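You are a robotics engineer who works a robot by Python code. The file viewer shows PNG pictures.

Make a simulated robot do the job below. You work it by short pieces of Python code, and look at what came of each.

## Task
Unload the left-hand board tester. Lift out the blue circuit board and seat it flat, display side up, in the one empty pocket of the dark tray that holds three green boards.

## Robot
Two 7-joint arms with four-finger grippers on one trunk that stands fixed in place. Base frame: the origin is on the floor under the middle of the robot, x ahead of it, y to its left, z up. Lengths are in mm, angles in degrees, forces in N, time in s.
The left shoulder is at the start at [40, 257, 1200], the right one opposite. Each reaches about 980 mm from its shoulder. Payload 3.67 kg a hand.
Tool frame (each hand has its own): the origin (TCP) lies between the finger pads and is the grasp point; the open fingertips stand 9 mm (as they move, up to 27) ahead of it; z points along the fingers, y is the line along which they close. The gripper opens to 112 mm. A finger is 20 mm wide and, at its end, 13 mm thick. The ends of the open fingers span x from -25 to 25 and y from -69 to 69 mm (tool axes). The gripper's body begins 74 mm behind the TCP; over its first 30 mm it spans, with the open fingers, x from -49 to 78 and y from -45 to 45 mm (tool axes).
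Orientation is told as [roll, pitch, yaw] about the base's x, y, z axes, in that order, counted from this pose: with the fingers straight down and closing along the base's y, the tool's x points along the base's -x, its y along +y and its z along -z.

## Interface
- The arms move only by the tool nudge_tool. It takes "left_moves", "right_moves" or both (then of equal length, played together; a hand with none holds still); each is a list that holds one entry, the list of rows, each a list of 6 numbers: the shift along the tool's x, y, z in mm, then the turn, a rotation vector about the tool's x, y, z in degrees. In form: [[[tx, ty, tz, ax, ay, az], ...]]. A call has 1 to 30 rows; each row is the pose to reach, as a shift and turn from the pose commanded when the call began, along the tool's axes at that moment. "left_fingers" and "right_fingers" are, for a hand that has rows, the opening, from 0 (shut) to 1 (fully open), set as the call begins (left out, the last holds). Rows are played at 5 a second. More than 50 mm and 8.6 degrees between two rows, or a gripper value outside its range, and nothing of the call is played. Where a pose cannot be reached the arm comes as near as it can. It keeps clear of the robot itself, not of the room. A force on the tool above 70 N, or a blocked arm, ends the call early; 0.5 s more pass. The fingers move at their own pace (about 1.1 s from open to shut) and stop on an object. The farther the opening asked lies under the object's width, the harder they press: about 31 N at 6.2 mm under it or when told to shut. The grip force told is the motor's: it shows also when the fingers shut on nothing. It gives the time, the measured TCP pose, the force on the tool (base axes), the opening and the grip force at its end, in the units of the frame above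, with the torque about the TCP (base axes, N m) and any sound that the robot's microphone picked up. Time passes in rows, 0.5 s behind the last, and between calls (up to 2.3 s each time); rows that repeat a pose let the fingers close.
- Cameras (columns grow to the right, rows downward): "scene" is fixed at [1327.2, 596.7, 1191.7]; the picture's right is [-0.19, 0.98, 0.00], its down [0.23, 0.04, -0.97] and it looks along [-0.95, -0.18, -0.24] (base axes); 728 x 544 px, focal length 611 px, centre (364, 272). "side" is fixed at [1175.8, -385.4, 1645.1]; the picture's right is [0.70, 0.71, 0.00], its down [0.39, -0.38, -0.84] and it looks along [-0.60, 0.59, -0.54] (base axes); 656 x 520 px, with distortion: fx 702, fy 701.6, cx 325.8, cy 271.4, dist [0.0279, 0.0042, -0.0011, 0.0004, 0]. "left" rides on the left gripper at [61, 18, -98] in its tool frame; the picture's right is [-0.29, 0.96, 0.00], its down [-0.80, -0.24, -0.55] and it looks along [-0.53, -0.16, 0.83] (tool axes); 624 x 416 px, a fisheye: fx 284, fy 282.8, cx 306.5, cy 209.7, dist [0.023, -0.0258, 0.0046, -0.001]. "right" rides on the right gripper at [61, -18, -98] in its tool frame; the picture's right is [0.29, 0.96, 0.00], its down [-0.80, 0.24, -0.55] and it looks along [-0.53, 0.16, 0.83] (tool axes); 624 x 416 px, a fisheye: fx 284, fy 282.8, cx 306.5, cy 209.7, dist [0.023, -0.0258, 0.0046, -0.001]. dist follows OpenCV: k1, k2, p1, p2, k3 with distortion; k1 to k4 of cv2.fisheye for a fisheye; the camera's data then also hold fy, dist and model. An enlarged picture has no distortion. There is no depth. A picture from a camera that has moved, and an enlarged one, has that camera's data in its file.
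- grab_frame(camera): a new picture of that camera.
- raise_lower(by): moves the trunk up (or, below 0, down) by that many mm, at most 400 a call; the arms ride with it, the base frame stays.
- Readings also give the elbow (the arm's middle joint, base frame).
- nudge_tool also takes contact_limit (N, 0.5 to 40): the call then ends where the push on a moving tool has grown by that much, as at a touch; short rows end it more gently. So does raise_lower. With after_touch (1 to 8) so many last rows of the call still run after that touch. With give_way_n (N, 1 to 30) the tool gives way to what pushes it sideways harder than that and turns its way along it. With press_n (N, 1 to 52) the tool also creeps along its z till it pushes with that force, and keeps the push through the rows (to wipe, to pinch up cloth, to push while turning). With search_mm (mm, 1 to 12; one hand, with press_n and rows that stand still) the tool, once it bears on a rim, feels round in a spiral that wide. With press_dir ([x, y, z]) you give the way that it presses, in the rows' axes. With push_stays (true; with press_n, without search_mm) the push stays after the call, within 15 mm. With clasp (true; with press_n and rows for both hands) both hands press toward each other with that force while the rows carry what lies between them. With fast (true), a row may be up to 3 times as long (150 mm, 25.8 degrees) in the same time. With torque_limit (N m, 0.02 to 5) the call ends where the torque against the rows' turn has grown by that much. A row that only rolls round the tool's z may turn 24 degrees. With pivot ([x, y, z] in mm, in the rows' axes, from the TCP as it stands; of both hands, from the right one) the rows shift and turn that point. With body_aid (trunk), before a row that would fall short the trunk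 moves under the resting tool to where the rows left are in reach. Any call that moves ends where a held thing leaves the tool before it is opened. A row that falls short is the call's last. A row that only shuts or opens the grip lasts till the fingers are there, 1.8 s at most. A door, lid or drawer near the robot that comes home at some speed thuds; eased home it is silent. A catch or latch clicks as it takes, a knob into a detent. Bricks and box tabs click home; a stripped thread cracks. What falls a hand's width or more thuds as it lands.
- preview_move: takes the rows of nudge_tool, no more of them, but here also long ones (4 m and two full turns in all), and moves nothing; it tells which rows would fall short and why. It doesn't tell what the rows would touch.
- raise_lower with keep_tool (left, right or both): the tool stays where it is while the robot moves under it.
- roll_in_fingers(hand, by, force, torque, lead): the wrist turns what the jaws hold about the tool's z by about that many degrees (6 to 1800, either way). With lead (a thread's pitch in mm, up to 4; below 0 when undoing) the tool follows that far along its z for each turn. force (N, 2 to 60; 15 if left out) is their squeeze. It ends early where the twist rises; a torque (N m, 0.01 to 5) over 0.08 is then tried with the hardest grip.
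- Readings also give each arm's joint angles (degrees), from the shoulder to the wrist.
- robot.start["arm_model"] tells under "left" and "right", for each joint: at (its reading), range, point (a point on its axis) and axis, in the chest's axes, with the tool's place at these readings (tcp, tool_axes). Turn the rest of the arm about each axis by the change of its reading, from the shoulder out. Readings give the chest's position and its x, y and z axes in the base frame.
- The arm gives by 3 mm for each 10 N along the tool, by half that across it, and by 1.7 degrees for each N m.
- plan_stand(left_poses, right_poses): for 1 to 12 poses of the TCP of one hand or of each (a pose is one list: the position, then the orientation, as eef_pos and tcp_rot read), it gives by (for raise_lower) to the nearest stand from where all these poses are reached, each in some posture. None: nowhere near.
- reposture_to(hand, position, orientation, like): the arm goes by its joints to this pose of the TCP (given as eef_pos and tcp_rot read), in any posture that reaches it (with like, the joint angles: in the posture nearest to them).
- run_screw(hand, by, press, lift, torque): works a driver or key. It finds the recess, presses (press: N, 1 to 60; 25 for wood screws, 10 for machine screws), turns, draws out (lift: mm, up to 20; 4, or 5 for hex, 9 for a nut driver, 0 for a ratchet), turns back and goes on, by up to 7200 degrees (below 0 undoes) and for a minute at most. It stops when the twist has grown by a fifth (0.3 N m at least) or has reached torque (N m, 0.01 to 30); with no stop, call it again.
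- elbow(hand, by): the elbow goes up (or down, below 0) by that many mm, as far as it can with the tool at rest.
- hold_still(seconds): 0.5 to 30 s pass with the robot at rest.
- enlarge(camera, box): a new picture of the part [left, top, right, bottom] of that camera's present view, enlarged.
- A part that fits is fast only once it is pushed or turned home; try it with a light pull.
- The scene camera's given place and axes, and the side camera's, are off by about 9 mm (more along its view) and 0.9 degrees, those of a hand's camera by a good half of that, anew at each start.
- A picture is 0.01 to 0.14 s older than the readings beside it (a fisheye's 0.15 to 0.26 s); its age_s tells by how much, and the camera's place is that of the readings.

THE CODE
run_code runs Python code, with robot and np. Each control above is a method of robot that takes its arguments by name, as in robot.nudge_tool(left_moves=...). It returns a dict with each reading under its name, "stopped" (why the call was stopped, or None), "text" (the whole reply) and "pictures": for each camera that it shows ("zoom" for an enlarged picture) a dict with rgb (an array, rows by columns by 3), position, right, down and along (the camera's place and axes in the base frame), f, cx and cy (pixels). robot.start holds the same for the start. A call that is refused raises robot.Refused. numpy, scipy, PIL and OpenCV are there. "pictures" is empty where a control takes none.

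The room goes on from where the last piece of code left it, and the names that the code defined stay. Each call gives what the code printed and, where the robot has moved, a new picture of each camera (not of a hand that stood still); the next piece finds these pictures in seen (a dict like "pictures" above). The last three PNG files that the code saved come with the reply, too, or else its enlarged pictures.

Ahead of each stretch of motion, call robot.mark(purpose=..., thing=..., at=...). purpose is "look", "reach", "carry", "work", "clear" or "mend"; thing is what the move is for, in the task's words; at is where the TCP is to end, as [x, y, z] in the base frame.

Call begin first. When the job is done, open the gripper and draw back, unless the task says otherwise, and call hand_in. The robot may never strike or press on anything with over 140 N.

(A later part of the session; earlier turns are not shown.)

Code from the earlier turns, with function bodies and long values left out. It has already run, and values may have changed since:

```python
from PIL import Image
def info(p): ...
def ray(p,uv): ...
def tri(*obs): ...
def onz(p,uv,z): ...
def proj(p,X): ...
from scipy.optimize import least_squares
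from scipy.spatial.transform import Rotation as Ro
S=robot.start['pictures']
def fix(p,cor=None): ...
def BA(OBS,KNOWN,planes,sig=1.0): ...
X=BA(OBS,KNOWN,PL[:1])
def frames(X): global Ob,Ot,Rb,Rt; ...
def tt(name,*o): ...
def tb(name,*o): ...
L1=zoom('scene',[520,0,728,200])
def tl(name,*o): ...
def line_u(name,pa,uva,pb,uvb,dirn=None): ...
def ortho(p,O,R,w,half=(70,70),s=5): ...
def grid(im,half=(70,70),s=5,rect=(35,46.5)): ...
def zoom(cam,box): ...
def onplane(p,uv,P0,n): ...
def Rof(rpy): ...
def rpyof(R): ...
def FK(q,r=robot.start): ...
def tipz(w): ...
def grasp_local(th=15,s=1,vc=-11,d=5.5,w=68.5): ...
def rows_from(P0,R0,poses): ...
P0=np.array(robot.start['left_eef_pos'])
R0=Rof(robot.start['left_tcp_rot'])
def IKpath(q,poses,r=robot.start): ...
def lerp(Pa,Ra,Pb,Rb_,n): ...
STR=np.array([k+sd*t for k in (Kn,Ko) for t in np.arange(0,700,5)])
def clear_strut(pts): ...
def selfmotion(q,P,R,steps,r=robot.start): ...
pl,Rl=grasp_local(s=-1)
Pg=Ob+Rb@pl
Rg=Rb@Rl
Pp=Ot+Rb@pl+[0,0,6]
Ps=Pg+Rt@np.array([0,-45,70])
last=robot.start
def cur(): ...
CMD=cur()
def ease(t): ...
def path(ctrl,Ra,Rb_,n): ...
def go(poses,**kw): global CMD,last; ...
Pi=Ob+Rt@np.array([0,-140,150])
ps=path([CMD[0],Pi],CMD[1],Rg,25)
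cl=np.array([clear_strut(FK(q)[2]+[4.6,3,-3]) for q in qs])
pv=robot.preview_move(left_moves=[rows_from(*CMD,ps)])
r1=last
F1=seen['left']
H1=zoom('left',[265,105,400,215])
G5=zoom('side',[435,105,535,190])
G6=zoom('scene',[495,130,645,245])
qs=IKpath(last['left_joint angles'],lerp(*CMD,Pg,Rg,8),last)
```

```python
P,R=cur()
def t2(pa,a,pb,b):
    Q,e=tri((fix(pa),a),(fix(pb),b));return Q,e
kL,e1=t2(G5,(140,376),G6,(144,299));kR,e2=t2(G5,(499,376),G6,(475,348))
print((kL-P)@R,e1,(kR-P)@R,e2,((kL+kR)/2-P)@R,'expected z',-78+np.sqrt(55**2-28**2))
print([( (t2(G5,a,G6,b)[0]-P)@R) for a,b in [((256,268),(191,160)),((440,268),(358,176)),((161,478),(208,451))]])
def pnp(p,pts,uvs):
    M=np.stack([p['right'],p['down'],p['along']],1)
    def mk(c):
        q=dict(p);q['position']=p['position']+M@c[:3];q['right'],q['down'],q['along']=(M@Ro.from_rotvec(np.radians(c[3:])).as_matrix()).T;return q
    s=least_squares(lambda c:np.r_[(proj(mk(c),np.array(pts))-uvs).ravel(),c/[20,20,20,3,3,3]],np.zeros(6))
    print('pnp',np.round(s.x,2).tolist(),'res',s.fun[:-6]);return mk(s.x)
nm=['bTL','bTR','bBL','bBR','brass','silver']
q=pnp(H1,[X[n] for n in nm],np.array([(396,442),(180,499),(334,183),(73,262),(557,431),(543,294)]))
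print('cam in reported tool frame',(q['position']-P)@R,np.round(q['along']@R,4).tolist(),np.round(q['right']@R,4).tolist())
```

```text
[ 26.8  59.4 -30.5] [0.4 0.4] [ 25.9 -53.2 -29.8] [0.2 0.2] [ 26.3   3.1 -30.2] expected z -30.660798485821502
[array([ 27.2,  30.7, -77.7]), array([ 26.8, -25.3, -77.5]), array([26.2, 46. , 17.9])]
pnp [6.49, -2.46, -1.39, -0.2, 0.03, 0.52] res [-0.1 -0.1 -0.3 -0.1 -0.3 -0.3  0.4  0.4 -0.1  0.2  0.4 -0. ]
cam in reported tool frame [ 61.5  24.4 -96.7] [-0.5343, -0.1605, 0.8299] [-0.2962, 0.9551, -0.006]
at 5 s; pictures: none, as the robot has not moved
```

```python
def knz(w): return -78+np.sqrt(55**2-(w/2-15)**2)
def true_tcp(kL,kR):
    P,R=cur();return (kL+kR)/2-R@np.array([26.5,0,knz(last['left_grip_width'])])
delta=true_tcp(kL,kR)-CMD[0];print(delta@Rt)
Ppre=Pg-delta-28*Rg[:,2]
ps=path([CMD[0],Ppre-60*Rg[:,2],Ppre],CMD[1],Rg,11)
robot.mark(purpose='reach',thing='blue circuit board',at=(Pg-delta).round(1).tolist())
go(ps)
H2=zoom('left',[200,70,400,280]);G7=zoom('side',[412,145,517,230]);G8=zoom('scene',[555,225,685,325])
```

```text
[-3.   0.2 -0.5]
t: 7.5
left_eef_pos: [394.2, 808.1, 1013.9]
left_tcp_rot: [0.0, -22.1, 135.0]
left_wrist_force: [0.3, 0.8, 0.1]
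left_torque: [0.02, -0.01, -0.03]
left_grip_width: 86.1
left_gripper_force: 0.0
left_joint angles: [-8.7, 109.6, -11.9, 74.5, 95.0, -86.3, 119.0]
left_elbow: [88.4, 590.9, 1309.6]
right_eef_pos: [507.4, 7.9, 1215.6]
right_tcp_rot: [-0.1, 0.1, 0.1]
right_wrist_force: [-0.5, 0.6, 0.7]
right_torque: [-0.05, -0.02, -0.02]
right_grip_width: 112.1
right_gripper_force: 0.0
right_joint angles: [103.6, 19.2, -73.3, 88.9, -76.8, 110.9, -106.1]
right_elbow: [370.7, -342.4, 1290.1]
left joints allow a turn about the tool's z of: [290.0, -50.0]
the left forearm leant on something, up to 19 N
trunk travel left (down, up): [-321.0, 193.0]
chest position: [5.1, 2.3, 1199.1]
chest axes: [[1.0, 0.0002, -0.004], [-0.0002, 1.0, -0.0024], [0.004, 0.0024, 1.0]]
stops so far: 1
stopped in row 8 (left hand): the arm was blocked (forearm on something outside); the commanded pose is now the measured one
err [ 20.6 -20.5  41.5] [-0.2, -0.2, -0.2]
at 7 s; pictures: scene, left, side, 037_zoom.png, 038_zoom.png, 039_zoom.png
```

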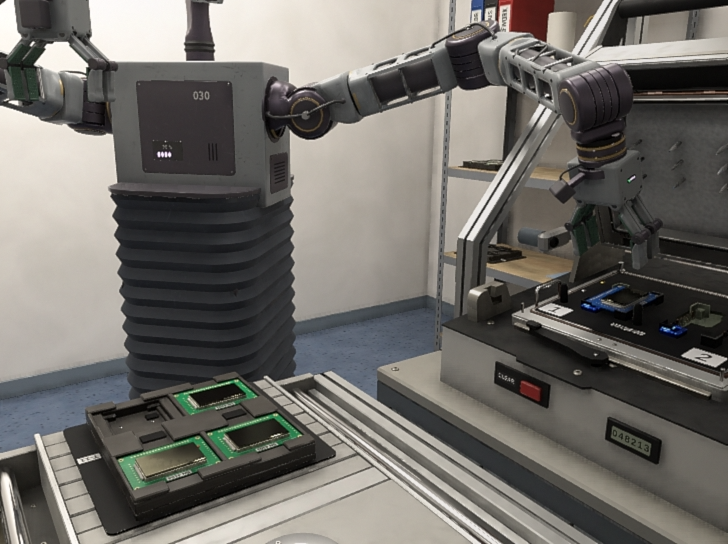

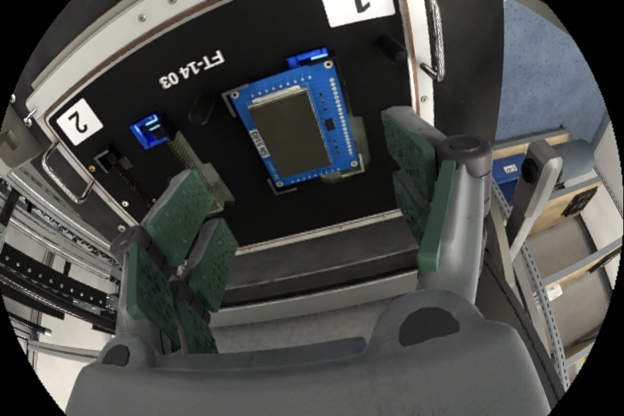

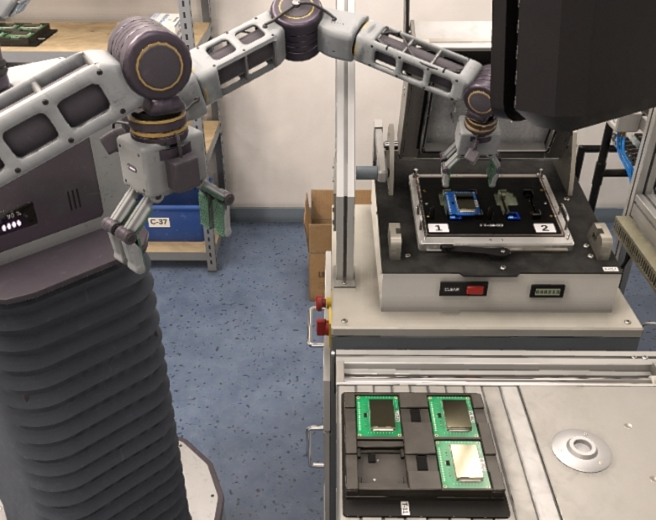

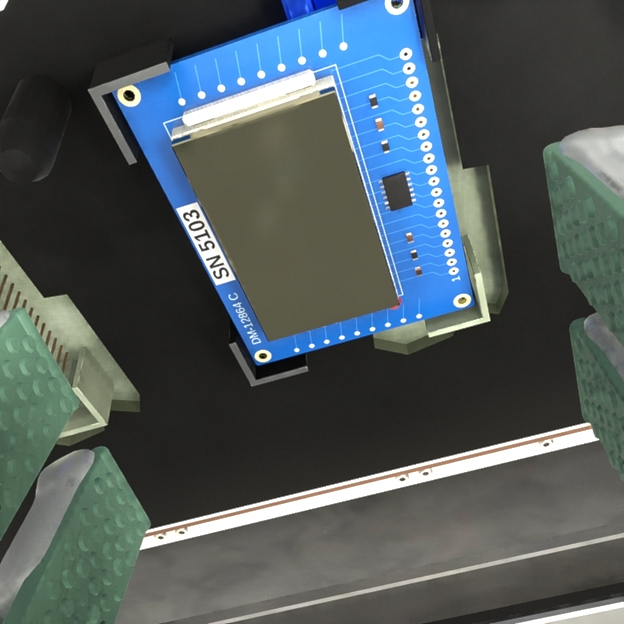

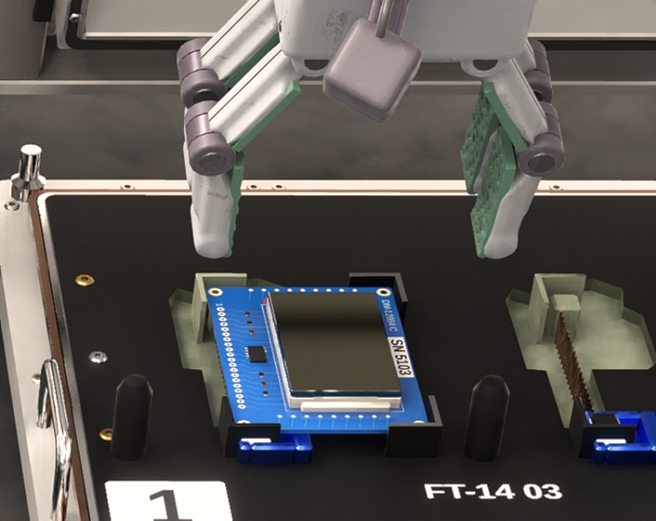

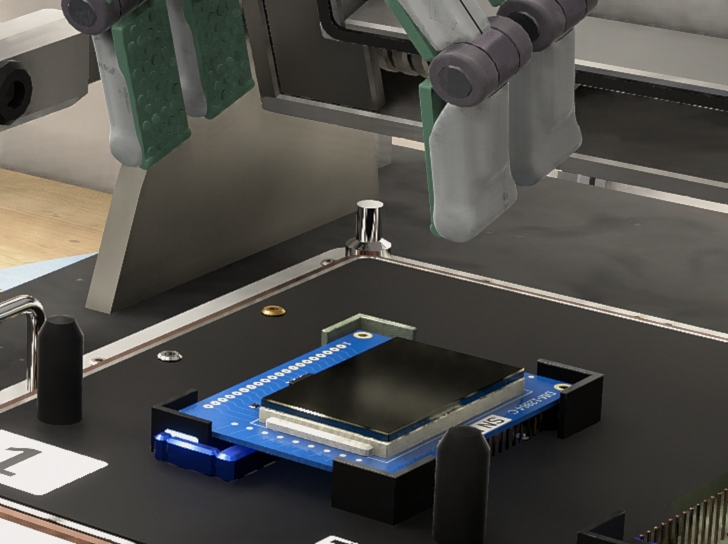

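```python
r2=last
K1=zoom('scene',[480,0,680,160]);K2=zoom('side',[320,0,510,150])
K3=robot.grab_frame(camera='right')['pictures']['right']
off=np.array(last['left_eef_pos'])-FK(last['left_joint angles'],last)[0];print(off)
pts=FK(last['left_joint angles'],last)[2];print((pts-Ob)@Rt,(np.array(last['left_elbow'])-Ob)@Rt, clear_strut(pts))
print(np.round(FK(last['left_joint angles'],last)[3]@Rt,2).tolist())
Image.fromarray(K1['rgb']).save('k1.png');Image.fromarray(K2['rgb']).save('k2.png')
a=robot.grab_frame(camera='scene')['pictures']['scene']['rgb'].astype(int)
Image.fromarray(np.clip(np.abs(a-S['scene']['rgb'])*3,0,255).astype(np.uint8)).save('d.png')
```

```text
[ 4.1  2.8 -4.1]
[[-691.3 -227.2  278.6]
 [-637.8 -174.1  278.6]
 [-563.5 -107.8  313.6]
 [-367.3   26.7  384.2]
 [-240.    -2.9  366.8]
 [  -3.  -118.8  301.8]
 [  -2.7  -98.   250.9]] [-366.7   27.8  388.3] 136.36129152612847
[[-0.71, -0.7, 0.0], [0.7, -0.7, -0.15], [-0.7, -0.63, -0.33], [-0.01, 0.47, -0.88], [-0.87, 0.43, 0.24], [-0.49, -0.81, -0.33], [-0.0, -0.38, 0.93]]
at 7 s; pictures: k1.png, k2.png, d.png
```

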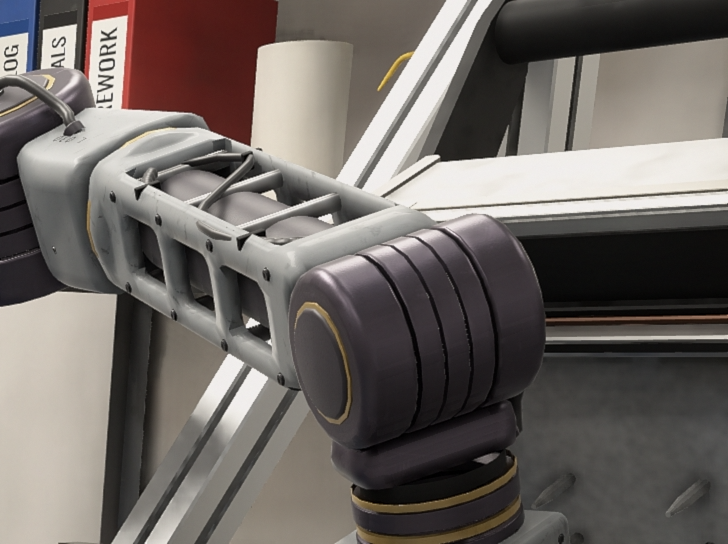

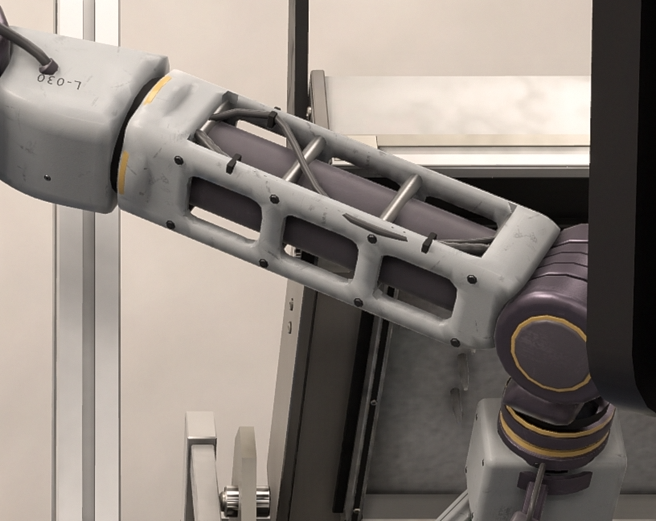

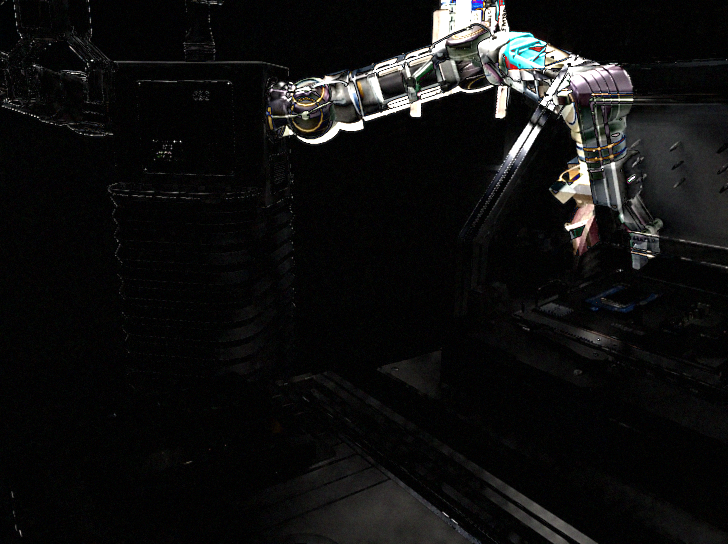

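```python
for uv in [(252,258),(298,283),(300,230)]:
    print([(onplane(L1,uv,Ob+Rt@np.array([u,0,0]),Rt[:,0])-Ob)@Rt for u in (-130,-160)])
print((onplane(L1,(360,540),Ob+Rt@np.array([-127,0,0]),Rt[:,0])-Ob)@Rt)
def segpts(a,b,n=60): return np.linspace(a,b,n)
LID=np.vstack([segpts([-127,-9,342],[200,-9,342]),segpts([-127,-9,342],[-127,100,110]),segpts([-127,-9,342],[-122,57,383]),segpts([-87,-8,295],[200,-8,295]),segpts([-87,-8,295],[-87,80,110]),segpts([-160,5,315],[-130,0,305]),[[u,v,h] for u in(-31,31) for v,h in((24,227),(37,200),(50,172))]])@Rt.T+Ob
def boxd(Q,c,axes,half):
    return np.linalg.norm(np.maximum(np.abs((Q-c)@axes)-half,0),axis=1).min()
def clr(q,r):
    p,R,pts,axs=FK(q,r);a=-axs[4];b=axs[5];ax=np.stack([a,b,np.cross(a,b)],1)
    fa=lambda Q:boxd(Q,pts[5]-a*200,ax,[200,38,38])
    d=LID-pts[5];al=d@b;wr=np.hypot(np.maximum(np.abs(al)-52,0),np.maximum(np.linalg.norm(d-np.outer(al,b),axis=1)-39,0)).min()
    return np.array([fa(LID),fa(STR),wr,boxd(LID,p-R[:,2]*110,R,[52,45,36])])
q=np.array(last['left_joint angles']);print('now',clr(q,last))
Pc,Rc=cur()
for qq in selfmotion(q,Pc,Rc,7,last):
    print('elbow +',round(FK(qq,last)[2][3,2]-FK(q,last)[2][3,2]),qq,clr(qq,last))
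    for th in (15,18):
        pl,Rl=grasp_local(s=-1,th=th)
        qs=IKpath(qq,lerp(Pc,Rc,Ob+Rb@pl-delta,Rb@Rl,6),last);print('    ',th,np.min([clr(x,last) for x in qs],0),qs[-1])
```

```text
[array([-130. ,  -42.5,  305.5]), array([-160.,   -5.,  307.])]
[array([-130. ,    1.1,  292.5]), array([-160. ,   40.6,  293.3])]
[array([-130. ,   -1.6,  322.3]), array([-160. ,   37.8,  324.5])]
[-127.    83.7  135.5]
now [ 3.8 72.6 46.1 52. ]
elbow + 26 [-12.5 115.2 -15.4  74.3 102.7 -81.3 118. ] [  5.8 102.6  45.8  51.8]
     15 [ 0.  66.3 28.3 43. ] [-13.8 110.3 -19.4  72.6  99.8 -75.3 117.2]
     18 [ 0.  76.5 37.1 50.6] [-17.3 111.4 -17.3  73.   98.5 -75.8 119. ]
elbow + 50 [-16.1 120.7 -19.1  74.3 110.5 -76.4 116.5] [ 11.  132.8  45.7  51.8]
     15 [ 0.  91.2 28.5 43. ] [-18.9 115.5 -21.7  72.6 107.6 -70.4 115.9]
     18 [  0.  102.4  37.3  50.6] [-21.9 116.8 -20.3  73.  106.5 -70.8 117.9]
elbow + 69 [-19.8 126.  -22.8  74.3 118.4 -71.9 114.3] [ 22.9 158.5  45.8  51.8]
     15 [  0.  114.6  28.9  43. ] [-23.5 120.6 -24.6  72.6 115.8 -65.9 114. ]
     18 [  9.5 126.4  37.7  50.6] [-26.2 122.1 -23.5  73.  114.7 -66.1 115.9]
elbow + 85 [-23.5 131.1 -26.6  74.3 126.5 -67.7 111.5] [ 35.4 180.   46.   51.8]
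     15 [ 10.9 135.6  29.6  43. ] [-28.  125.6 -27.7  72.6 124.3 -61.6 111.2]
     18 [ 22.6 147.4  38.4  50.6] [-30.4 127.2 -27.   73.  123.3 -61.7 113.2]
elbow + 95 [-27.3 135.8 -30.4  74.3 134.8 -64.1 108.1] [ 46.7 197.7  46.2  51.8]
     15 [ 21.6 153.5  30.7  43. ] [-32.4 130.5 -31.2  72.6 133.6 -57.8 107.6]
     18 [ 31.3 164.7  39.4  50.6] [-34.7 132.2 -30.7  73.  132.5 -57.8 109.7]
elbow + 102 [-31.  140.2 -34.1  74.3 143.3 -61.1 104.2] [ 56.6 211.5  46.7  51.8]
     15 [ 29.8 167.6  32.3  43. ] [-36.9 135.1 -34.8  72.6 143.4 -54.5 103.2]
     18 [ 40.2 177.8  40.9  50.6] [-38.9 136.8 -34.5  73.  142.2 -54.5 105.4]
elbow + 105 [-34.8 144.3 -37.9  74.3 152.1 -58.6  99.8] [ 60.9 221.9  47.4  51.8]
     15 [ 39.  178.3  34.2  43. ] [-41.4 139.6 -38.7  72.6 154.  -51.9  97.9]
     18 [ 49.8 187.6  43.1  50.6] [-43.4 141.4 -38.6  73.  152.9 -51.8 100.1]
at 7 s; pictures: none, as the robot has not moved
```

```python
Pb=CMD[0]-20*Rt[:,1]
robot.mark(purpose='mend',thing='forearm clear of the board tester lid',at=Pb.round(1).tolist())
go(path([CMD[0],Pb],CMD[1],Rg,3))
q=np.array(last['left_joint angles'])
sm=selfmotion(q,*cur(),7,last);gain=[FK(x,last)[2][3,2]-FK(q,last)[2][3,2] for x in sm];print(gain)
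last=robot.elbow(hand='left',by=float(round(gain[5])));print(last['text'])
q=np.array(last['left_joint angles']);print('now',clr(q,last))
qs=IKpath(q,lerp(*cur(),Pg-delta,Rg,6),last);print(np.array([clr(x,last) for x in qs]),qs[-1])
```

```text
t: 8.6
left_eef_pos: [408.3, 794.3, 1014.8]
left_tcp_rot: [-0.1, -22.3, 134.9]
left_wrist_force: [0.0, 0.0, -0.1]
left_torque: [-0.03, -0.02, 0.0]
left_grip_width: 86.1
left_gripper_force: 0.0
left_joint angles: [-13.0, 110.1, -7.3, 74.9, 95.4, -86.9, 120.8]
left_elbow: [100.7, 586.1, 1305.7]
right_eef_pos: [507.6, 7.5, 1215.5]
right_tcp_rot: [-0.1, 0.1, 0.0]
right_wrist_force: [0.3, 0.4, -0.6]
right_torque: [0.02, 0.02, -0.01]
right_grip_width: 112.1
right_gripper_force: 0.1
right_joint angles: [103.6, 19.3, -73.3, 88.9, -76.8, 110.9, -106.0]
right_elbow: [370.7, -342.4, 1290.1]
left joints allow a turn about the tool's z of: [290.0, -50.0]
trunk travel left (down, up): [-321.0, 193.0]
chest position: [5.3, 2.5, 1199.1]
chest axes: [[1.0, 0.0, -0.0042], [0.0, 1.0, -0.0026], [0.0042, 0.0026, 1.0]]
stops so far: 1
err [-0.1  0.3  0.9] [0.0, -0.13, -0.34]
[np.float64(26.61859784383728), np.float64(50.06818495451853), np.float64(69.65175103111073), np.float64(85.00843516707141), np.float64(96.01485825228451), np.float64(102.75661375271625), np.float64(105.4348775237388)]
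t: 10.5
left_eef_pos: [407.3, 793.0, 1015.3]
left_tcp_rot: [0.0, -22.1, 134.9]
left_wrist_force: [-0.9, -0.8, -0.4]
left_torque: [0.04, -0.03, 0.01]
left_grip_width: 86.1
left_gripper_force: 0.0
left_joint angles: [-30.0, 139.6, -30.9, 75.3, 139.7, -62.5, 107.8]
left_elbow: [193.2, 498.2, 1406.3]
right_eef_pos: [508.5, 7.7, 1214.4]
right_tcp_rot: [-0.1, 0.1, 0.0]
right_wrist_force: [-0.4, 0.1, -0.7]
right_torque: [0.0, -0.02, -0.03]
right_grip_width: 112.1
right_gripper_force: 0.1
right_joint angles: [103.7, 19.2, -73.3, 88.9, -76.8, 111.0, -106.0]
right_elbow: [370.7, -342.4, 1290.1]
trunk travel left (down, up): [-321.0, 193.0]
chest position: [6.1, 2.1, 1198.7]
chest axes: [[1.0, 0.0001, -0.0048], [-0.0001, 1.0, -0.0019], [0.0048, 0.0019, 1.0]]
stops so far: 1
now [ 70.1 218.7  67.3  69.4]
[[ 61.4 209.6  58.2  66.1]
 [ 53.1 200.4  50.6  61.3]
 [ 45.9 191.2  44.3  56.5]
 [ 40.  181.9  39.3  51.8]
 [ 32.2 172.6  35.4  48.9]
 [ 27.2 163.2  32.8  44.2]] [-35.1 133.2 -33.2  72.5 139.3 -55.7 105.1]
at 10 s; pictures: scene, left, side
```

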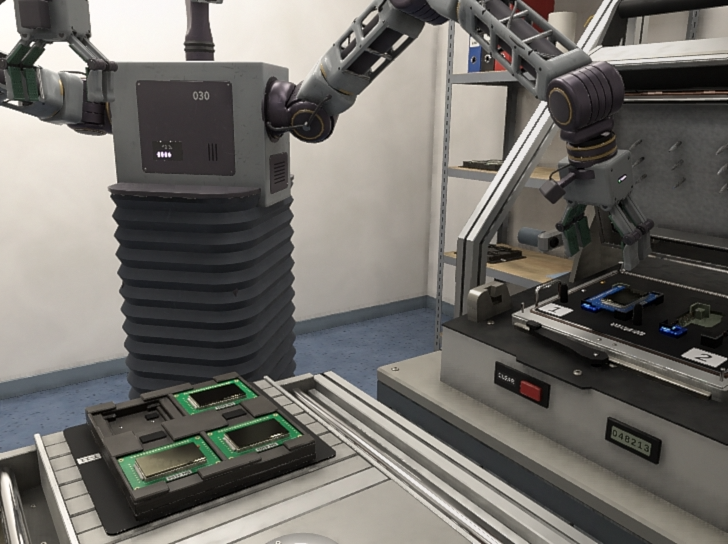

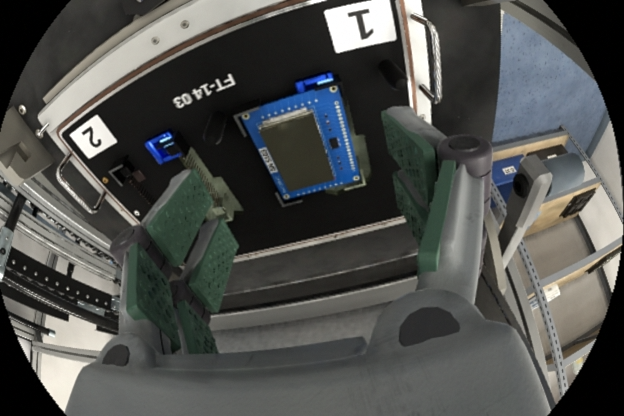

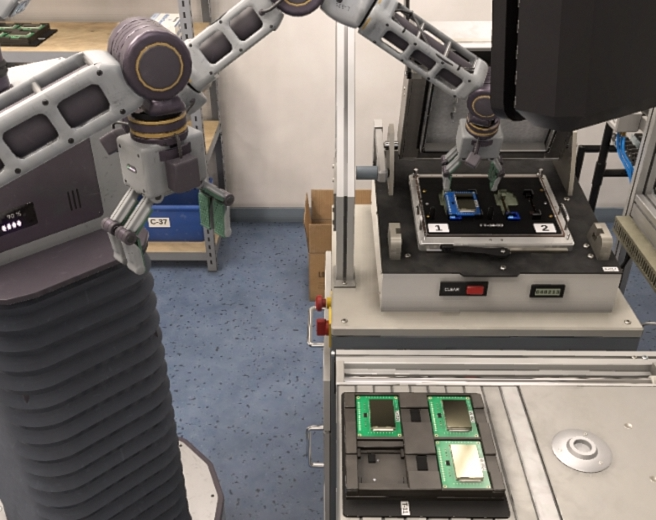

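```python
Ppre=Pg-delta-16*Rg[:,2]
robot.mark(purpose='reach',thing='blue circuit board',at=(Pg-delta).round(1).tolist())
go(path([CMD[0],Ppre-25*Rg[:,2],Ppre],CMD[1],Rg,8))
print(clr(np.array(last['left_joint angles']),last))
H3=zoom('left',[170,20,450,300]);G9=zoom('side',[412,150,517,235]);G10=zoom('scene',[560,235,685,330])
```

```text
t: 13.2
left_eef_pos: [366.8, 829.3, 962.1]
left_tcp_rot: [0.0, -22.1, 134.9]
left_wrist_force: [0.2, 0.1, 0.3]
left_torque: [-0.01, -0.01, 0.0]
left_grip_width: 86.1
left_gripper_force: 0.1
left_joint angles: [-27.4, 129.6, -30.9, 74.5, 129.1, -60.1, 109.6]
left_elbow: [160.1, 535.5, 1376.8]
right_eef_pos: [508.1, 7.5, 1216.0]
right_tcp_rot: [-0.1, 0.1, 0.0]
right_wrist_force: [0.8, 1.0, -0.9]
right_torque: [0.02, 0.02, 0.0]
right_grip_width: 112.1
right_gripper_force: 0.1
right_joint angles: [103.6, 19.3, -73.3, 88.9, -76.8, 110.9, -106.0]
right_elbow: [370.7, -342.4, 1290.1]
left joints allow a turn about the tool's z of: [290.0, -80.0]
trunk travel left (down, up): [-321.0, 193.0]
chest position: [4.9, 2.2, 1199.5]
chest axes: [[1.0, 0.0, -0.0042], [0.0, 1.0, -0.0024], [0.0042, 0.0024, 1.0]]
stops so far: 1
err [-3.6 -2.6  0.8] [-0.2, -0.2, -0.3]
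[ 17.4 152.8  25.6  41. ]
at 13 s; pictures: scene, left, side, 049_zoom.png, 050_zoom.png, 051_zoom.png
```

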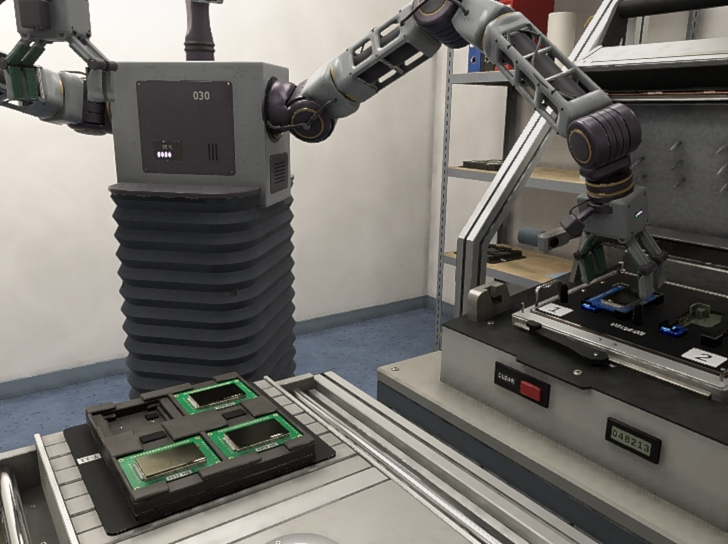

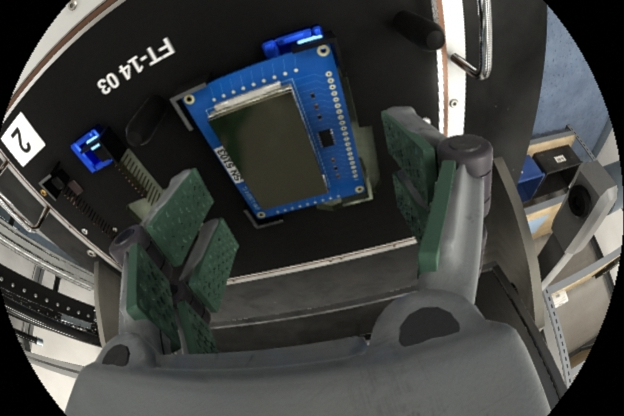

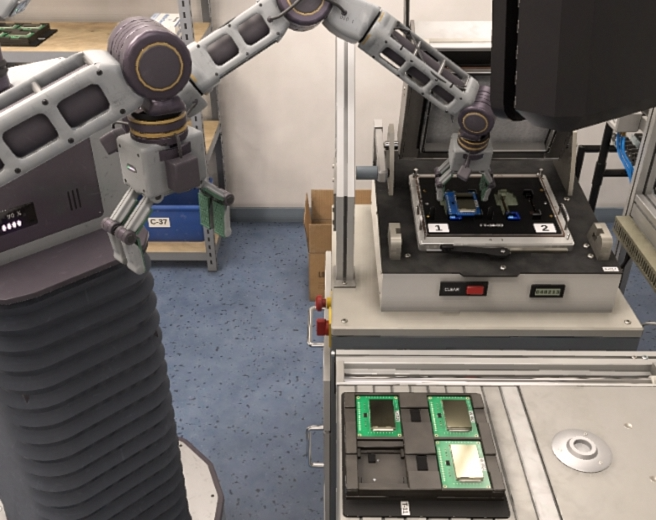

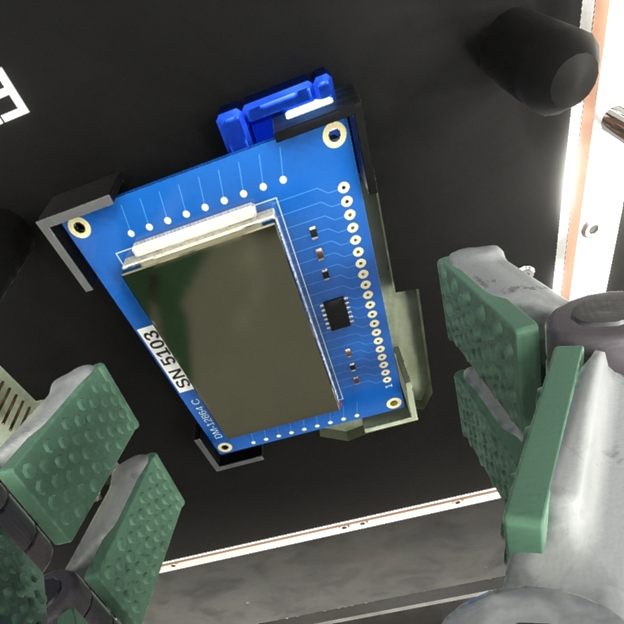

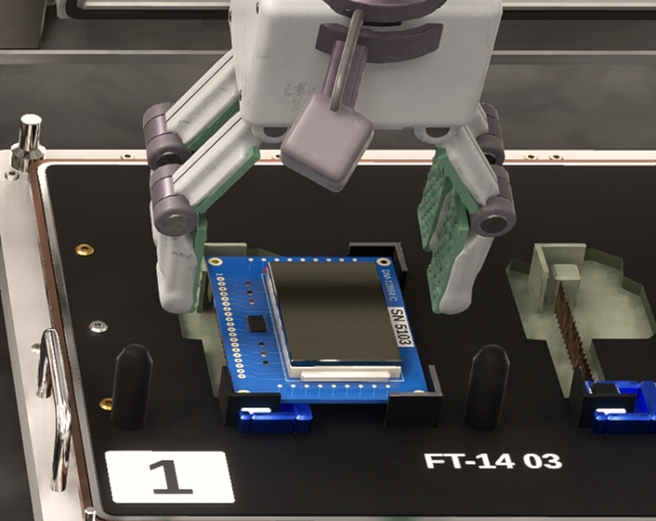

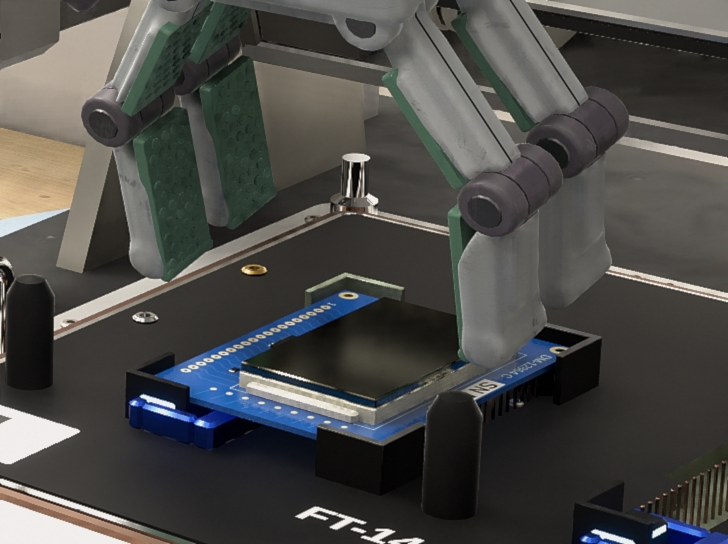

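```python
r3=last;P,R=cur()
kL,e1=t2(G9,(174,222),G10,(102,124));kR,e2=t2(G9,(494,222),G10,(483,210))
print((kL-Ob)@Rb,e1,(kR-Ob)@Rb,e2)
Tt=true_tcp(kL,kR);print('true tcp',(Tt-Ob)@Rb,'goal',(Pg-Ob)@Rb,'true-read',(Tt-P)@Rt)
print('tip L',(t2(G9,(194,311),G10,(168,281))[0]-Ob)@Rb,'model',(Tt+R@[25,43,tipz(86.1)]-Ob)@Rb)
print('tip R',(t2(G9,(434,311),G10,(461,359))[0]-Ob)@Rb,'model',(Tt+R@[25,-43,tipz(86.1)]-Ob)@Rb)
print('holes',(t2(G9,(215,261),G10,(348,295))[0]-Ob)@Rb,(t2(G9,(384,262),G10,(559,349))[0]-Ob)@Rb)
HOLE=np.array([[-31.75,43.25,0],[31.75,43.25,0],[-31.75,-43.25,0],[31.75,-43.25,0]])
qc=pnp(H3,HOLE@Rb.T+Ob,np.array([(394,403),(225,448),(335,134),(79,227)]))
print('cam in true tool',(qc['position']-Tt)@R,np.round(qc['along']@R,4).tolist(),np.round(qc['right']@R,4).tolist())
def IKpath(q,poses,r=robot.start):
    q=np.array(q,float);out=[];off=np.array(r['left_eef_pos'])-FK(r['left_joint angles'],r)[0]
    for P,R in poses:
        for it in range(30):
            p,Rr,pts,axs=FK(q,r);e=np.r_[(P-off-p)/300,Ro.from_matrix(R@Rr.T).as_rotvec()]
            if np.linalg.norm(e)<1e-4: break
            J=np.vstack([np.cross(axs,p-pts).T/300,axs.T])
            q+=np.degrees(J.T@np.linalg.solve(J@J.T+1e-4*np.eye(6),e))*0.7
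        out.append(q.copy())
    return np.array(out)
print(IKpath([-30.0, 139.6, -30.9, 75.3, 139.7, -62.5, 107.8],[(P,R)],last))
qs=IKpath(last['left_joint angles'],[(P+Pg-Tt,R),(P+Pg-Tt+12*Rb[:,2],R)],last);print([clr(x,last) for x in qs])
for x in selfmotion(last['left_joint angles'],P,R,3,last): print(x,FK(x,last)[2][3,2]-FK(last['left_joint angles'],last)[2][3,2],clr(x,last))
```

```text
[-61.6 -28.7  63.8] [0. 0.] [ 51.5 -29.8  64.6] [0.1 0.1]
true tcp [-4.9  4.1 41.2] goal [ 0.  7. 24.] true-read [-3.6  0.6  0.6]
tip L [-48.4 -16.1  17.3] model [-48.  -14.8  15.8]
tip R [ 39.1 -15.3  16.9] model [ 38.  -15.3  15.9]
holes [-31.7  43.6  -0.1] [31.9 42.9  0.1]
pnp [4.3, -3.23, -0.3, 0.14, 0.04, 0.38] res [ 0.2  0.  -0.3 -0.1 -0.  -0.1  0.1  0.1]
cam in true tool [ 61.9  20.2 -96.8] [-0.5316, -0.1586, 0.832] [-0.293, 0.956, -0.005]
[[-31.6 133.8 -33.9  74.3 137.7 -57.  105.7]]
[array([ 16.1, 143.9,  29.7,  42.3]), array([ 14.9, 148.8,  24.7,  39.3])]
[-31.6 133.8 -33.9  74.3 137.7 -57.  105.7] 7.3984335661157274 [ 24.4 167.   26.6  40.7]
[-35.6 137.9 -37.   74.3 146.4 -54.3 101.5] 11.48718454306254 [ 31.7 178.1  28.4  40.8]
[-39.5 141.6 -40.2  74.3 155.3 -52.3  96.9] 11.998190216773764 [ 38.9 186.2  30.7  40.8]
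at 13 s; pictures: none, as the robot has not moved
```

```python
pl,Rl=grasp_local(s=-1,vc=-10.5,d=5.8);Pg=Ob+Rb@pl
dP=Pg-Tt;Rg2=Ro.from_rotvec(np.radians([0.2,0.2,0.35])).as_matrix()@Rg
CMD=(P.copy(),CMD[1])
robot.mark(purpose='reach',thing='blue circuit board',at=(P+dP).round(1).tolist())
go(path([CMD[0],CMD[0]+dP-8*Rg[:,2],CMD[0]+dP],CMD[1],Rg2,5),contact_limit=6)
print(clr(np.array(last['left_joint angles']),last))
H4=zoom('left',[170,20,450,300]);G11=zoom('side',[412,150,517,235]);G12=zoom('scene',[560,235,685,330])
```

```text
t: 14.5
left_eef_pos: [366.5, 837.1, 945.2]
left_tcp_rot: [-0.2, -22.5, 135.4]
left_wrist_force: [0.4, 0.3, 0.0]
left_torque: [0.0, 0.01, 0.01]
left_grip_width: 86.1
left_gripper_force: 0.0
left_joint angles: [-30.6, 127.9, -29.0, 72.2, 128.5, -59.6, 110.1]
left_elbow: [169.2, 544.8, 1359.4]
right_eef_pos: [508.2, 7.7, 1215.9]
right_tcp_rot: [-0.1, 0.1, 0.0]
right_wrist_force: [-0.1, -0.1, -0.1]
right_torque: [-0.04, 0.01, -0.03]
right_grip_width: 112.1
right_gripper_force: 0.0
right_joint angles: [103.6, 19.3, -73.2, 88.9, -76.8, 110.9, -106.0]
right_elbow: [370.7, -342.4, 1290.1]
left joints allow a turn about the tool's z of: [290.0, -80.0]
trunk travel left (down, up): [-321.0, 193.0]
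chest position: [5.0, 2.5, 1199.5]
chest axes: [[1.0, 0.0, -0.0043], [0.0, 1.0, -0.0026], [0.0043, 0.0026, 1.0]]
stops so far: 1
err [0.2 0.4 0. ] [0.01, -0.25, -0.23]
[ 17.5 145.2  31.6  43.4]
at 15 s; pictures: scene, left, side, 054_zoom.png, 055_zoom.png, 056_zoom.png
```

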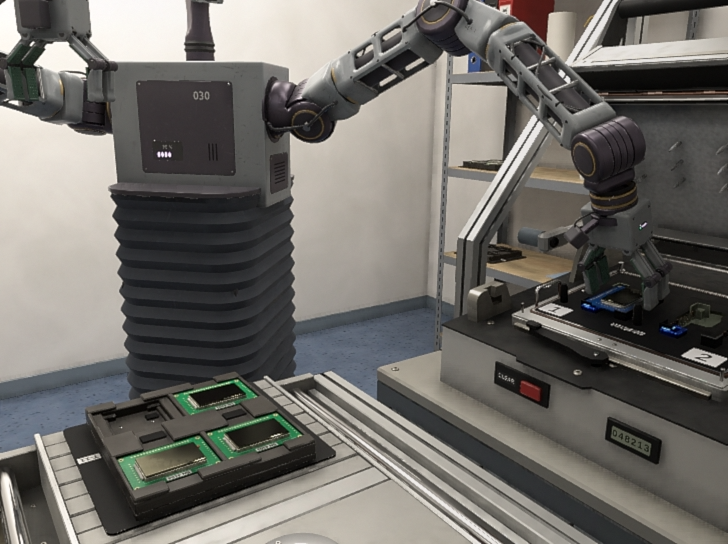

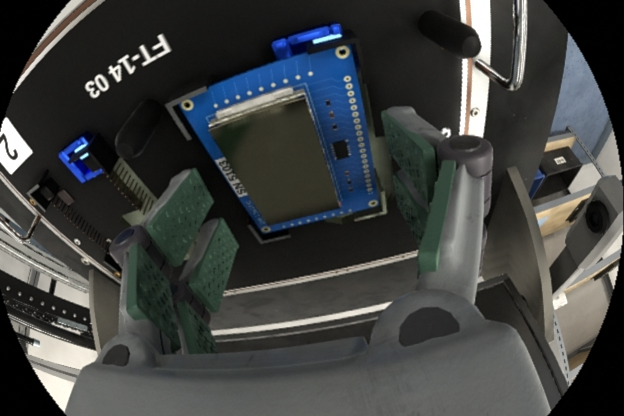

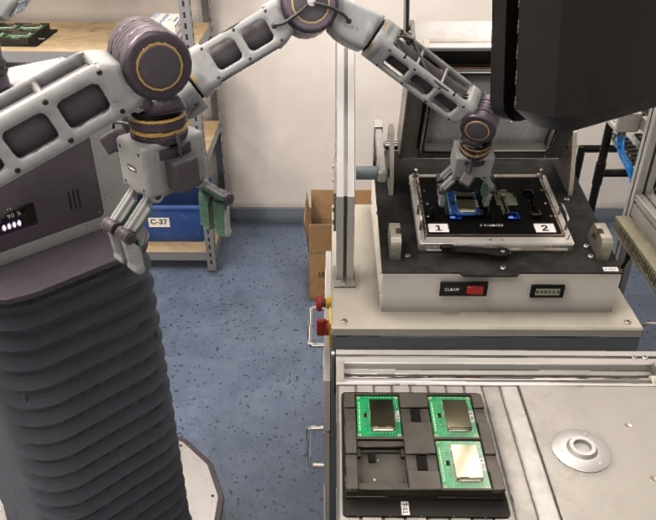

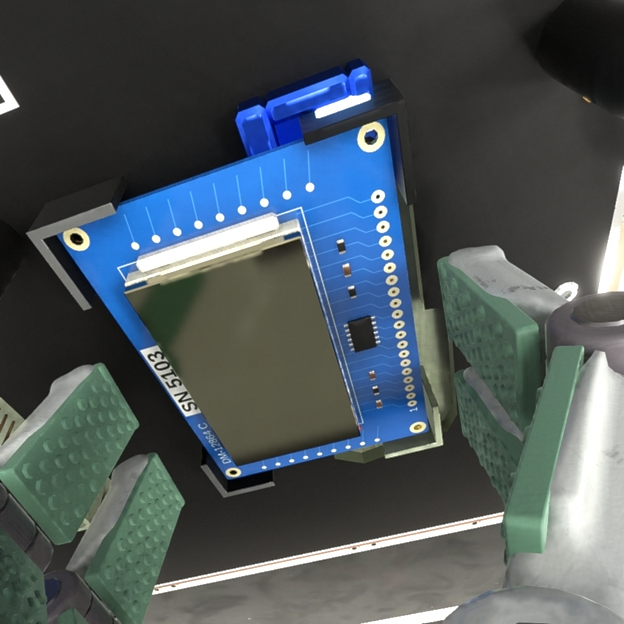

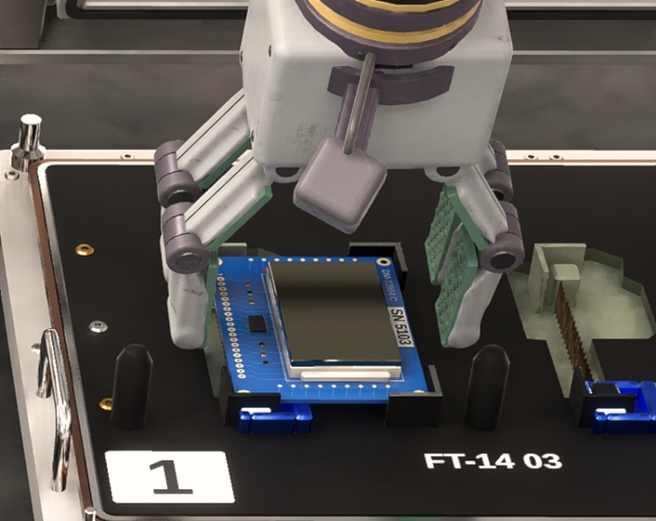

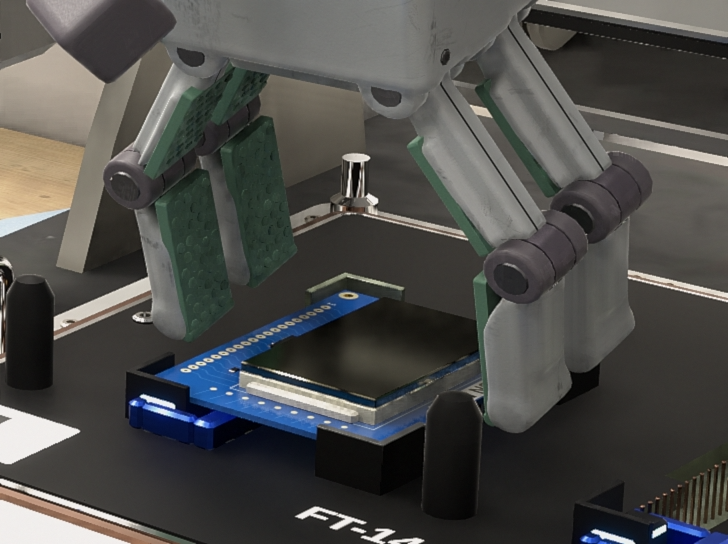

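```python
r4=last;P,R=cur()
kL,e1=t2(G11,(186,261),G12,(124,188));kR,e2=t2(G11,(503,261),G12,(508,278))
Tt=true_tcp(kL,kR);print((kL-Ob)@Rb,(kR-Ob)@Rb,'true tcp',(Tt-Ob)@Rb,'goal',(Pg-Ob)@Rb)
qc4=pnp(H4,HOLE@Rb.T+Ob,np.array([(418,428),(233,472),(371,136),(76,238)]))
print((qc4['position']-Tt)@R)
print('tip',(t2(G11,(204,347),G12,(189,342))[0]-Ob)@Rb)
dP=Pg-Tt
if np.linalg.norm(dP)<1.5:
    robot.mark(purpose='reach',thing='blue circuit board',at=(P+dP).round(1).tolist())
    go([(CMD[0]+dP,CMD[1])]*3,left_fingers=63/112)
    H5=zoom('left',[170,20,450,300]);G13=zoom('side',[412,150,517,235]);G14=zoom('scene',[560,235,685,330])
```

```text
[-55.4 -26.9  46. ] [ 57.7 -27.7  47.1] true tcp [ 1.1  6.3 23.8] goal [ 0.   7.5 23.7]
pnp [7.25, -2.08, -2.91, 0.07, -0.44, -0.03] res [ 0.2 -0.2 -0.   0.2 -0.   0.2 -0.1 -0.2]
[ 60.9  22.  -98. ]
tip [-42.7 -13.8  -0.2]
at 15 s; pictures: none, as the robot has not moved
```

```python
dP=Rb@np.array([-0.8,1.2,-0.2])
robot.mark(purpose='reach',thing='blue circuit board',at=(P+dP).round(1).tolist())
go([(CMD[0]+dP,CMD[1])]*3,left_fingers=63/112)
print(clr(np.array(last['left_joint angles']),last))
H5=zoom('left',[170,20,450,300]);G13=zoom('side',[412,150,517,235]);G14=zoom('scene',[560,235,685,330])
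```

```text
t: 15.6
left_eef_pos: [366.3, 837.6, 946.8]
left_tcp_rot: [-0.1, -22.5, 135.4]
left_wrist_force: [0.3, 0.1, 0.4]
left_mean force: [0.29, 0.06, 0.1]
left_torque: [0.01, -0.06, -0.01]
left_grip_width: 69.9
left_gripper_force: 30.5
left_joint angles: [-30.3, 127.9, -29.1, 72.3, 128.5, -59.8, 110.0]
left_elbow: [169.7, 543.5, 1363.9]
right_eef_pos: [508.2, 7.5, 1215.9]
right_tcp_rot: [-0.1, 0.1, 0.0]
right_wrist_force: [-0.5, 0.2, 0.2]
right_mean force: [0.2, 0.18, 0.19]
right_torque: [0.01, 0.05, 0.01]
right_grip_width: 112.1
right_gripper_force: 0.0
right_joint angles: [103.6, 19.3, -73.3, 88.9, -76.8, 110.9, -106.0]
right_elbow: [370.7, -342.4, 1290.1]
left joints allow a turn about the tool's z of: [290.0, -80.0]
trunk travel left (down, up): [-321.0, 193.0]
chest position: [5.0, 2.3, 1199.5]
chest axes: [[1.0, 0.0, -0.0043], [0.0, 1.0, -0.0025], [0.0043, 0.0025, 1.0]]
stops so far: 1
err [1.4 0.6 1.7] [-0.06, -0.19, -0.19]
[ 17.4 145.2  30.7  43. ]
at 16 s; pictures: scene, left, side, 059_zoom.png, 060_zoom.png, 061_zoom.png
```

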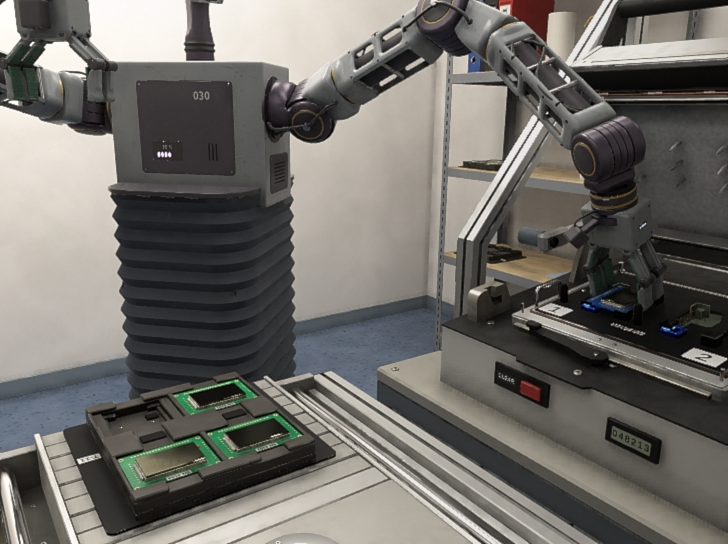

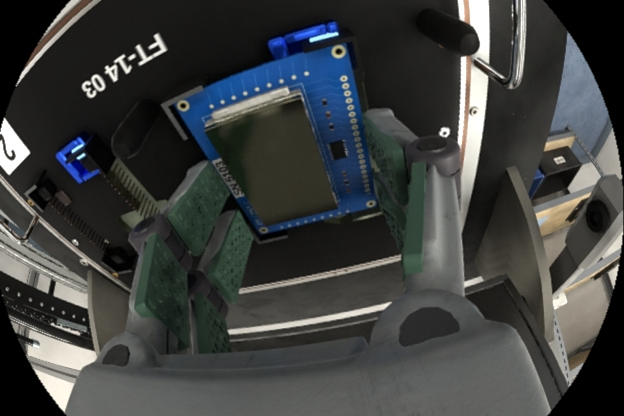

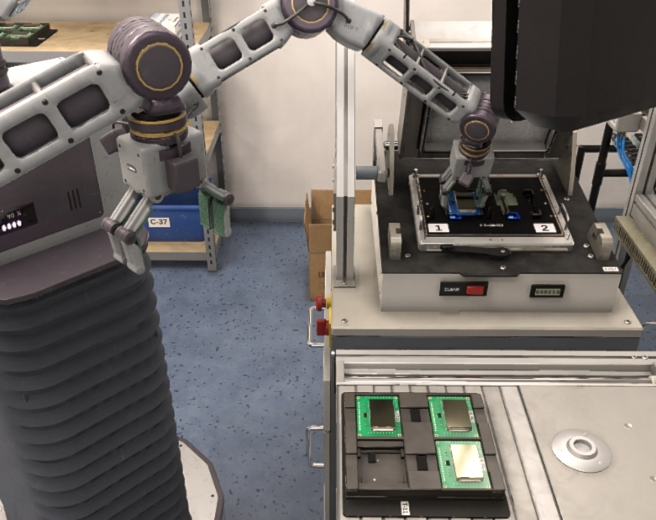

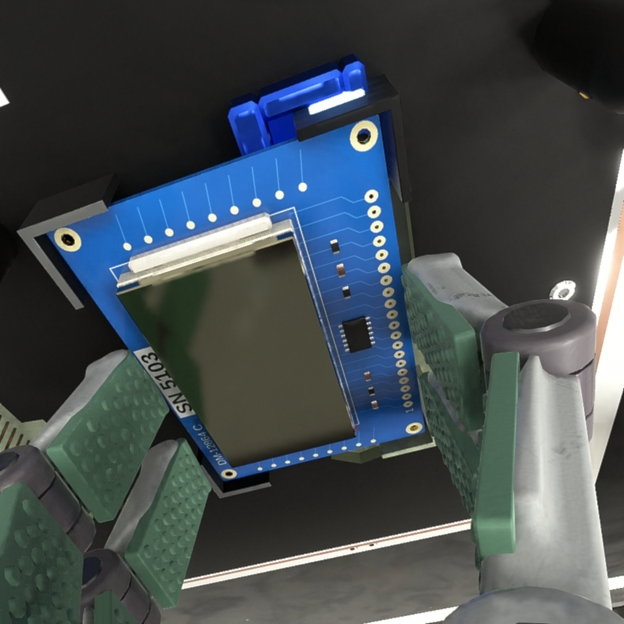

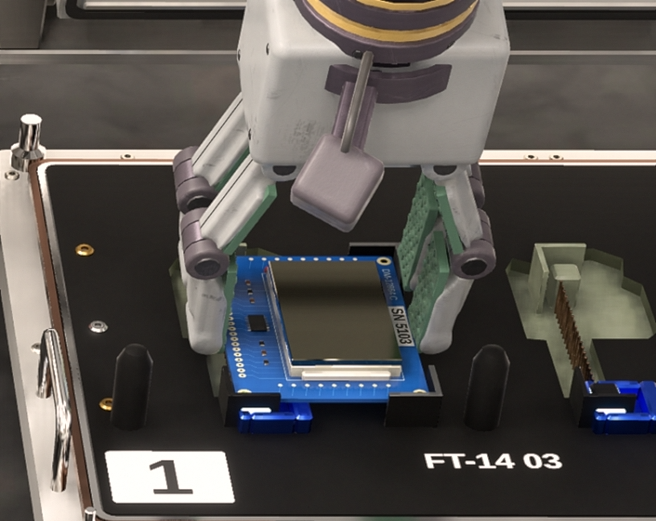

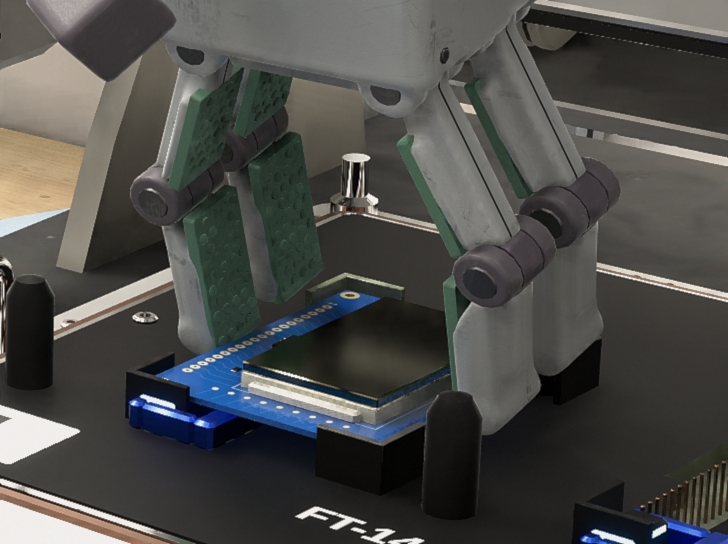

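```python
r5=last
c0=CMD[0];Pl=c0+40*Rb[:,2]-10*Rb[:,1]
ps=path([c0,c0+20*Rb[:,2],c0+28*Rb[:,2],Pl],CMD[1],CMD[1],8)
print(np.min([clr(x,last) for x in IKpath(last['left_joint angles'],ps,last)],0))
robot.mark(purpose='carry',thing='blue circuit board',at=Pl.round(1).tolist())
go(ps,contact_limit=12)
H6=zoom('left',[170,20,450,300]);G15=zoom('side',[415,140,520,225]);G16=zoom('scene',[555,215,685,315])
```

```text
[ 15.8 145.8  24.2  37.3]
t: 18.0
left_eef_pos: [376.7, 827.7, 985.5]
left_tcp_rot: [0.2, -22.6, 135.5]
left_wrist_force: [0.1, 0.3, -0.3]
left_torque: [-0.03, 0.0, -0.01]
left_grip_width: 69.9
left_gripper_force: 30.4
left_joint angles: [-27.2, 131.1, -30.0, 73.3, 130.1, -62.9, 109.4]
left_elbow: [163.3, 529.3, 1381.8]
right_eef_pos: [508.2, 7.7, 1216.0]
right_tcp_rot: [-0.1, 0.1, 0.0]
right_wrist_force: [-1.1, 0.9, -0.1]
right_torque: [-0.03, 0.0, 0.0]
right_grip_width: 112.1
right_gripper_force: 0.1
right_joint angles: [103.6, 19.3, -73.3, 89.0, -76.8, 110.9, -106.0]
right_elbow: [370.7, -342.4, 1290.1]
left joints allow a turn about the tool's z of: [290.0, -80.0]
trunk travel left (down, up): [-321.0, 193.0]
chest position: [5.0, 2.4, 1199.7]
chest axes: [[1.0, 0.0, -0.0043], [0.0, 1.0, -0.0026], [0.0043, 0.0026, 1.0]]
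stops so far: 1
err [1.1 1.3 2. ] [-0.18, 0.08, 0.02]
at 18 s; pictures: scene, left, side, 064_zoom.png, 065_zoom.png, 066_zoom.png
```

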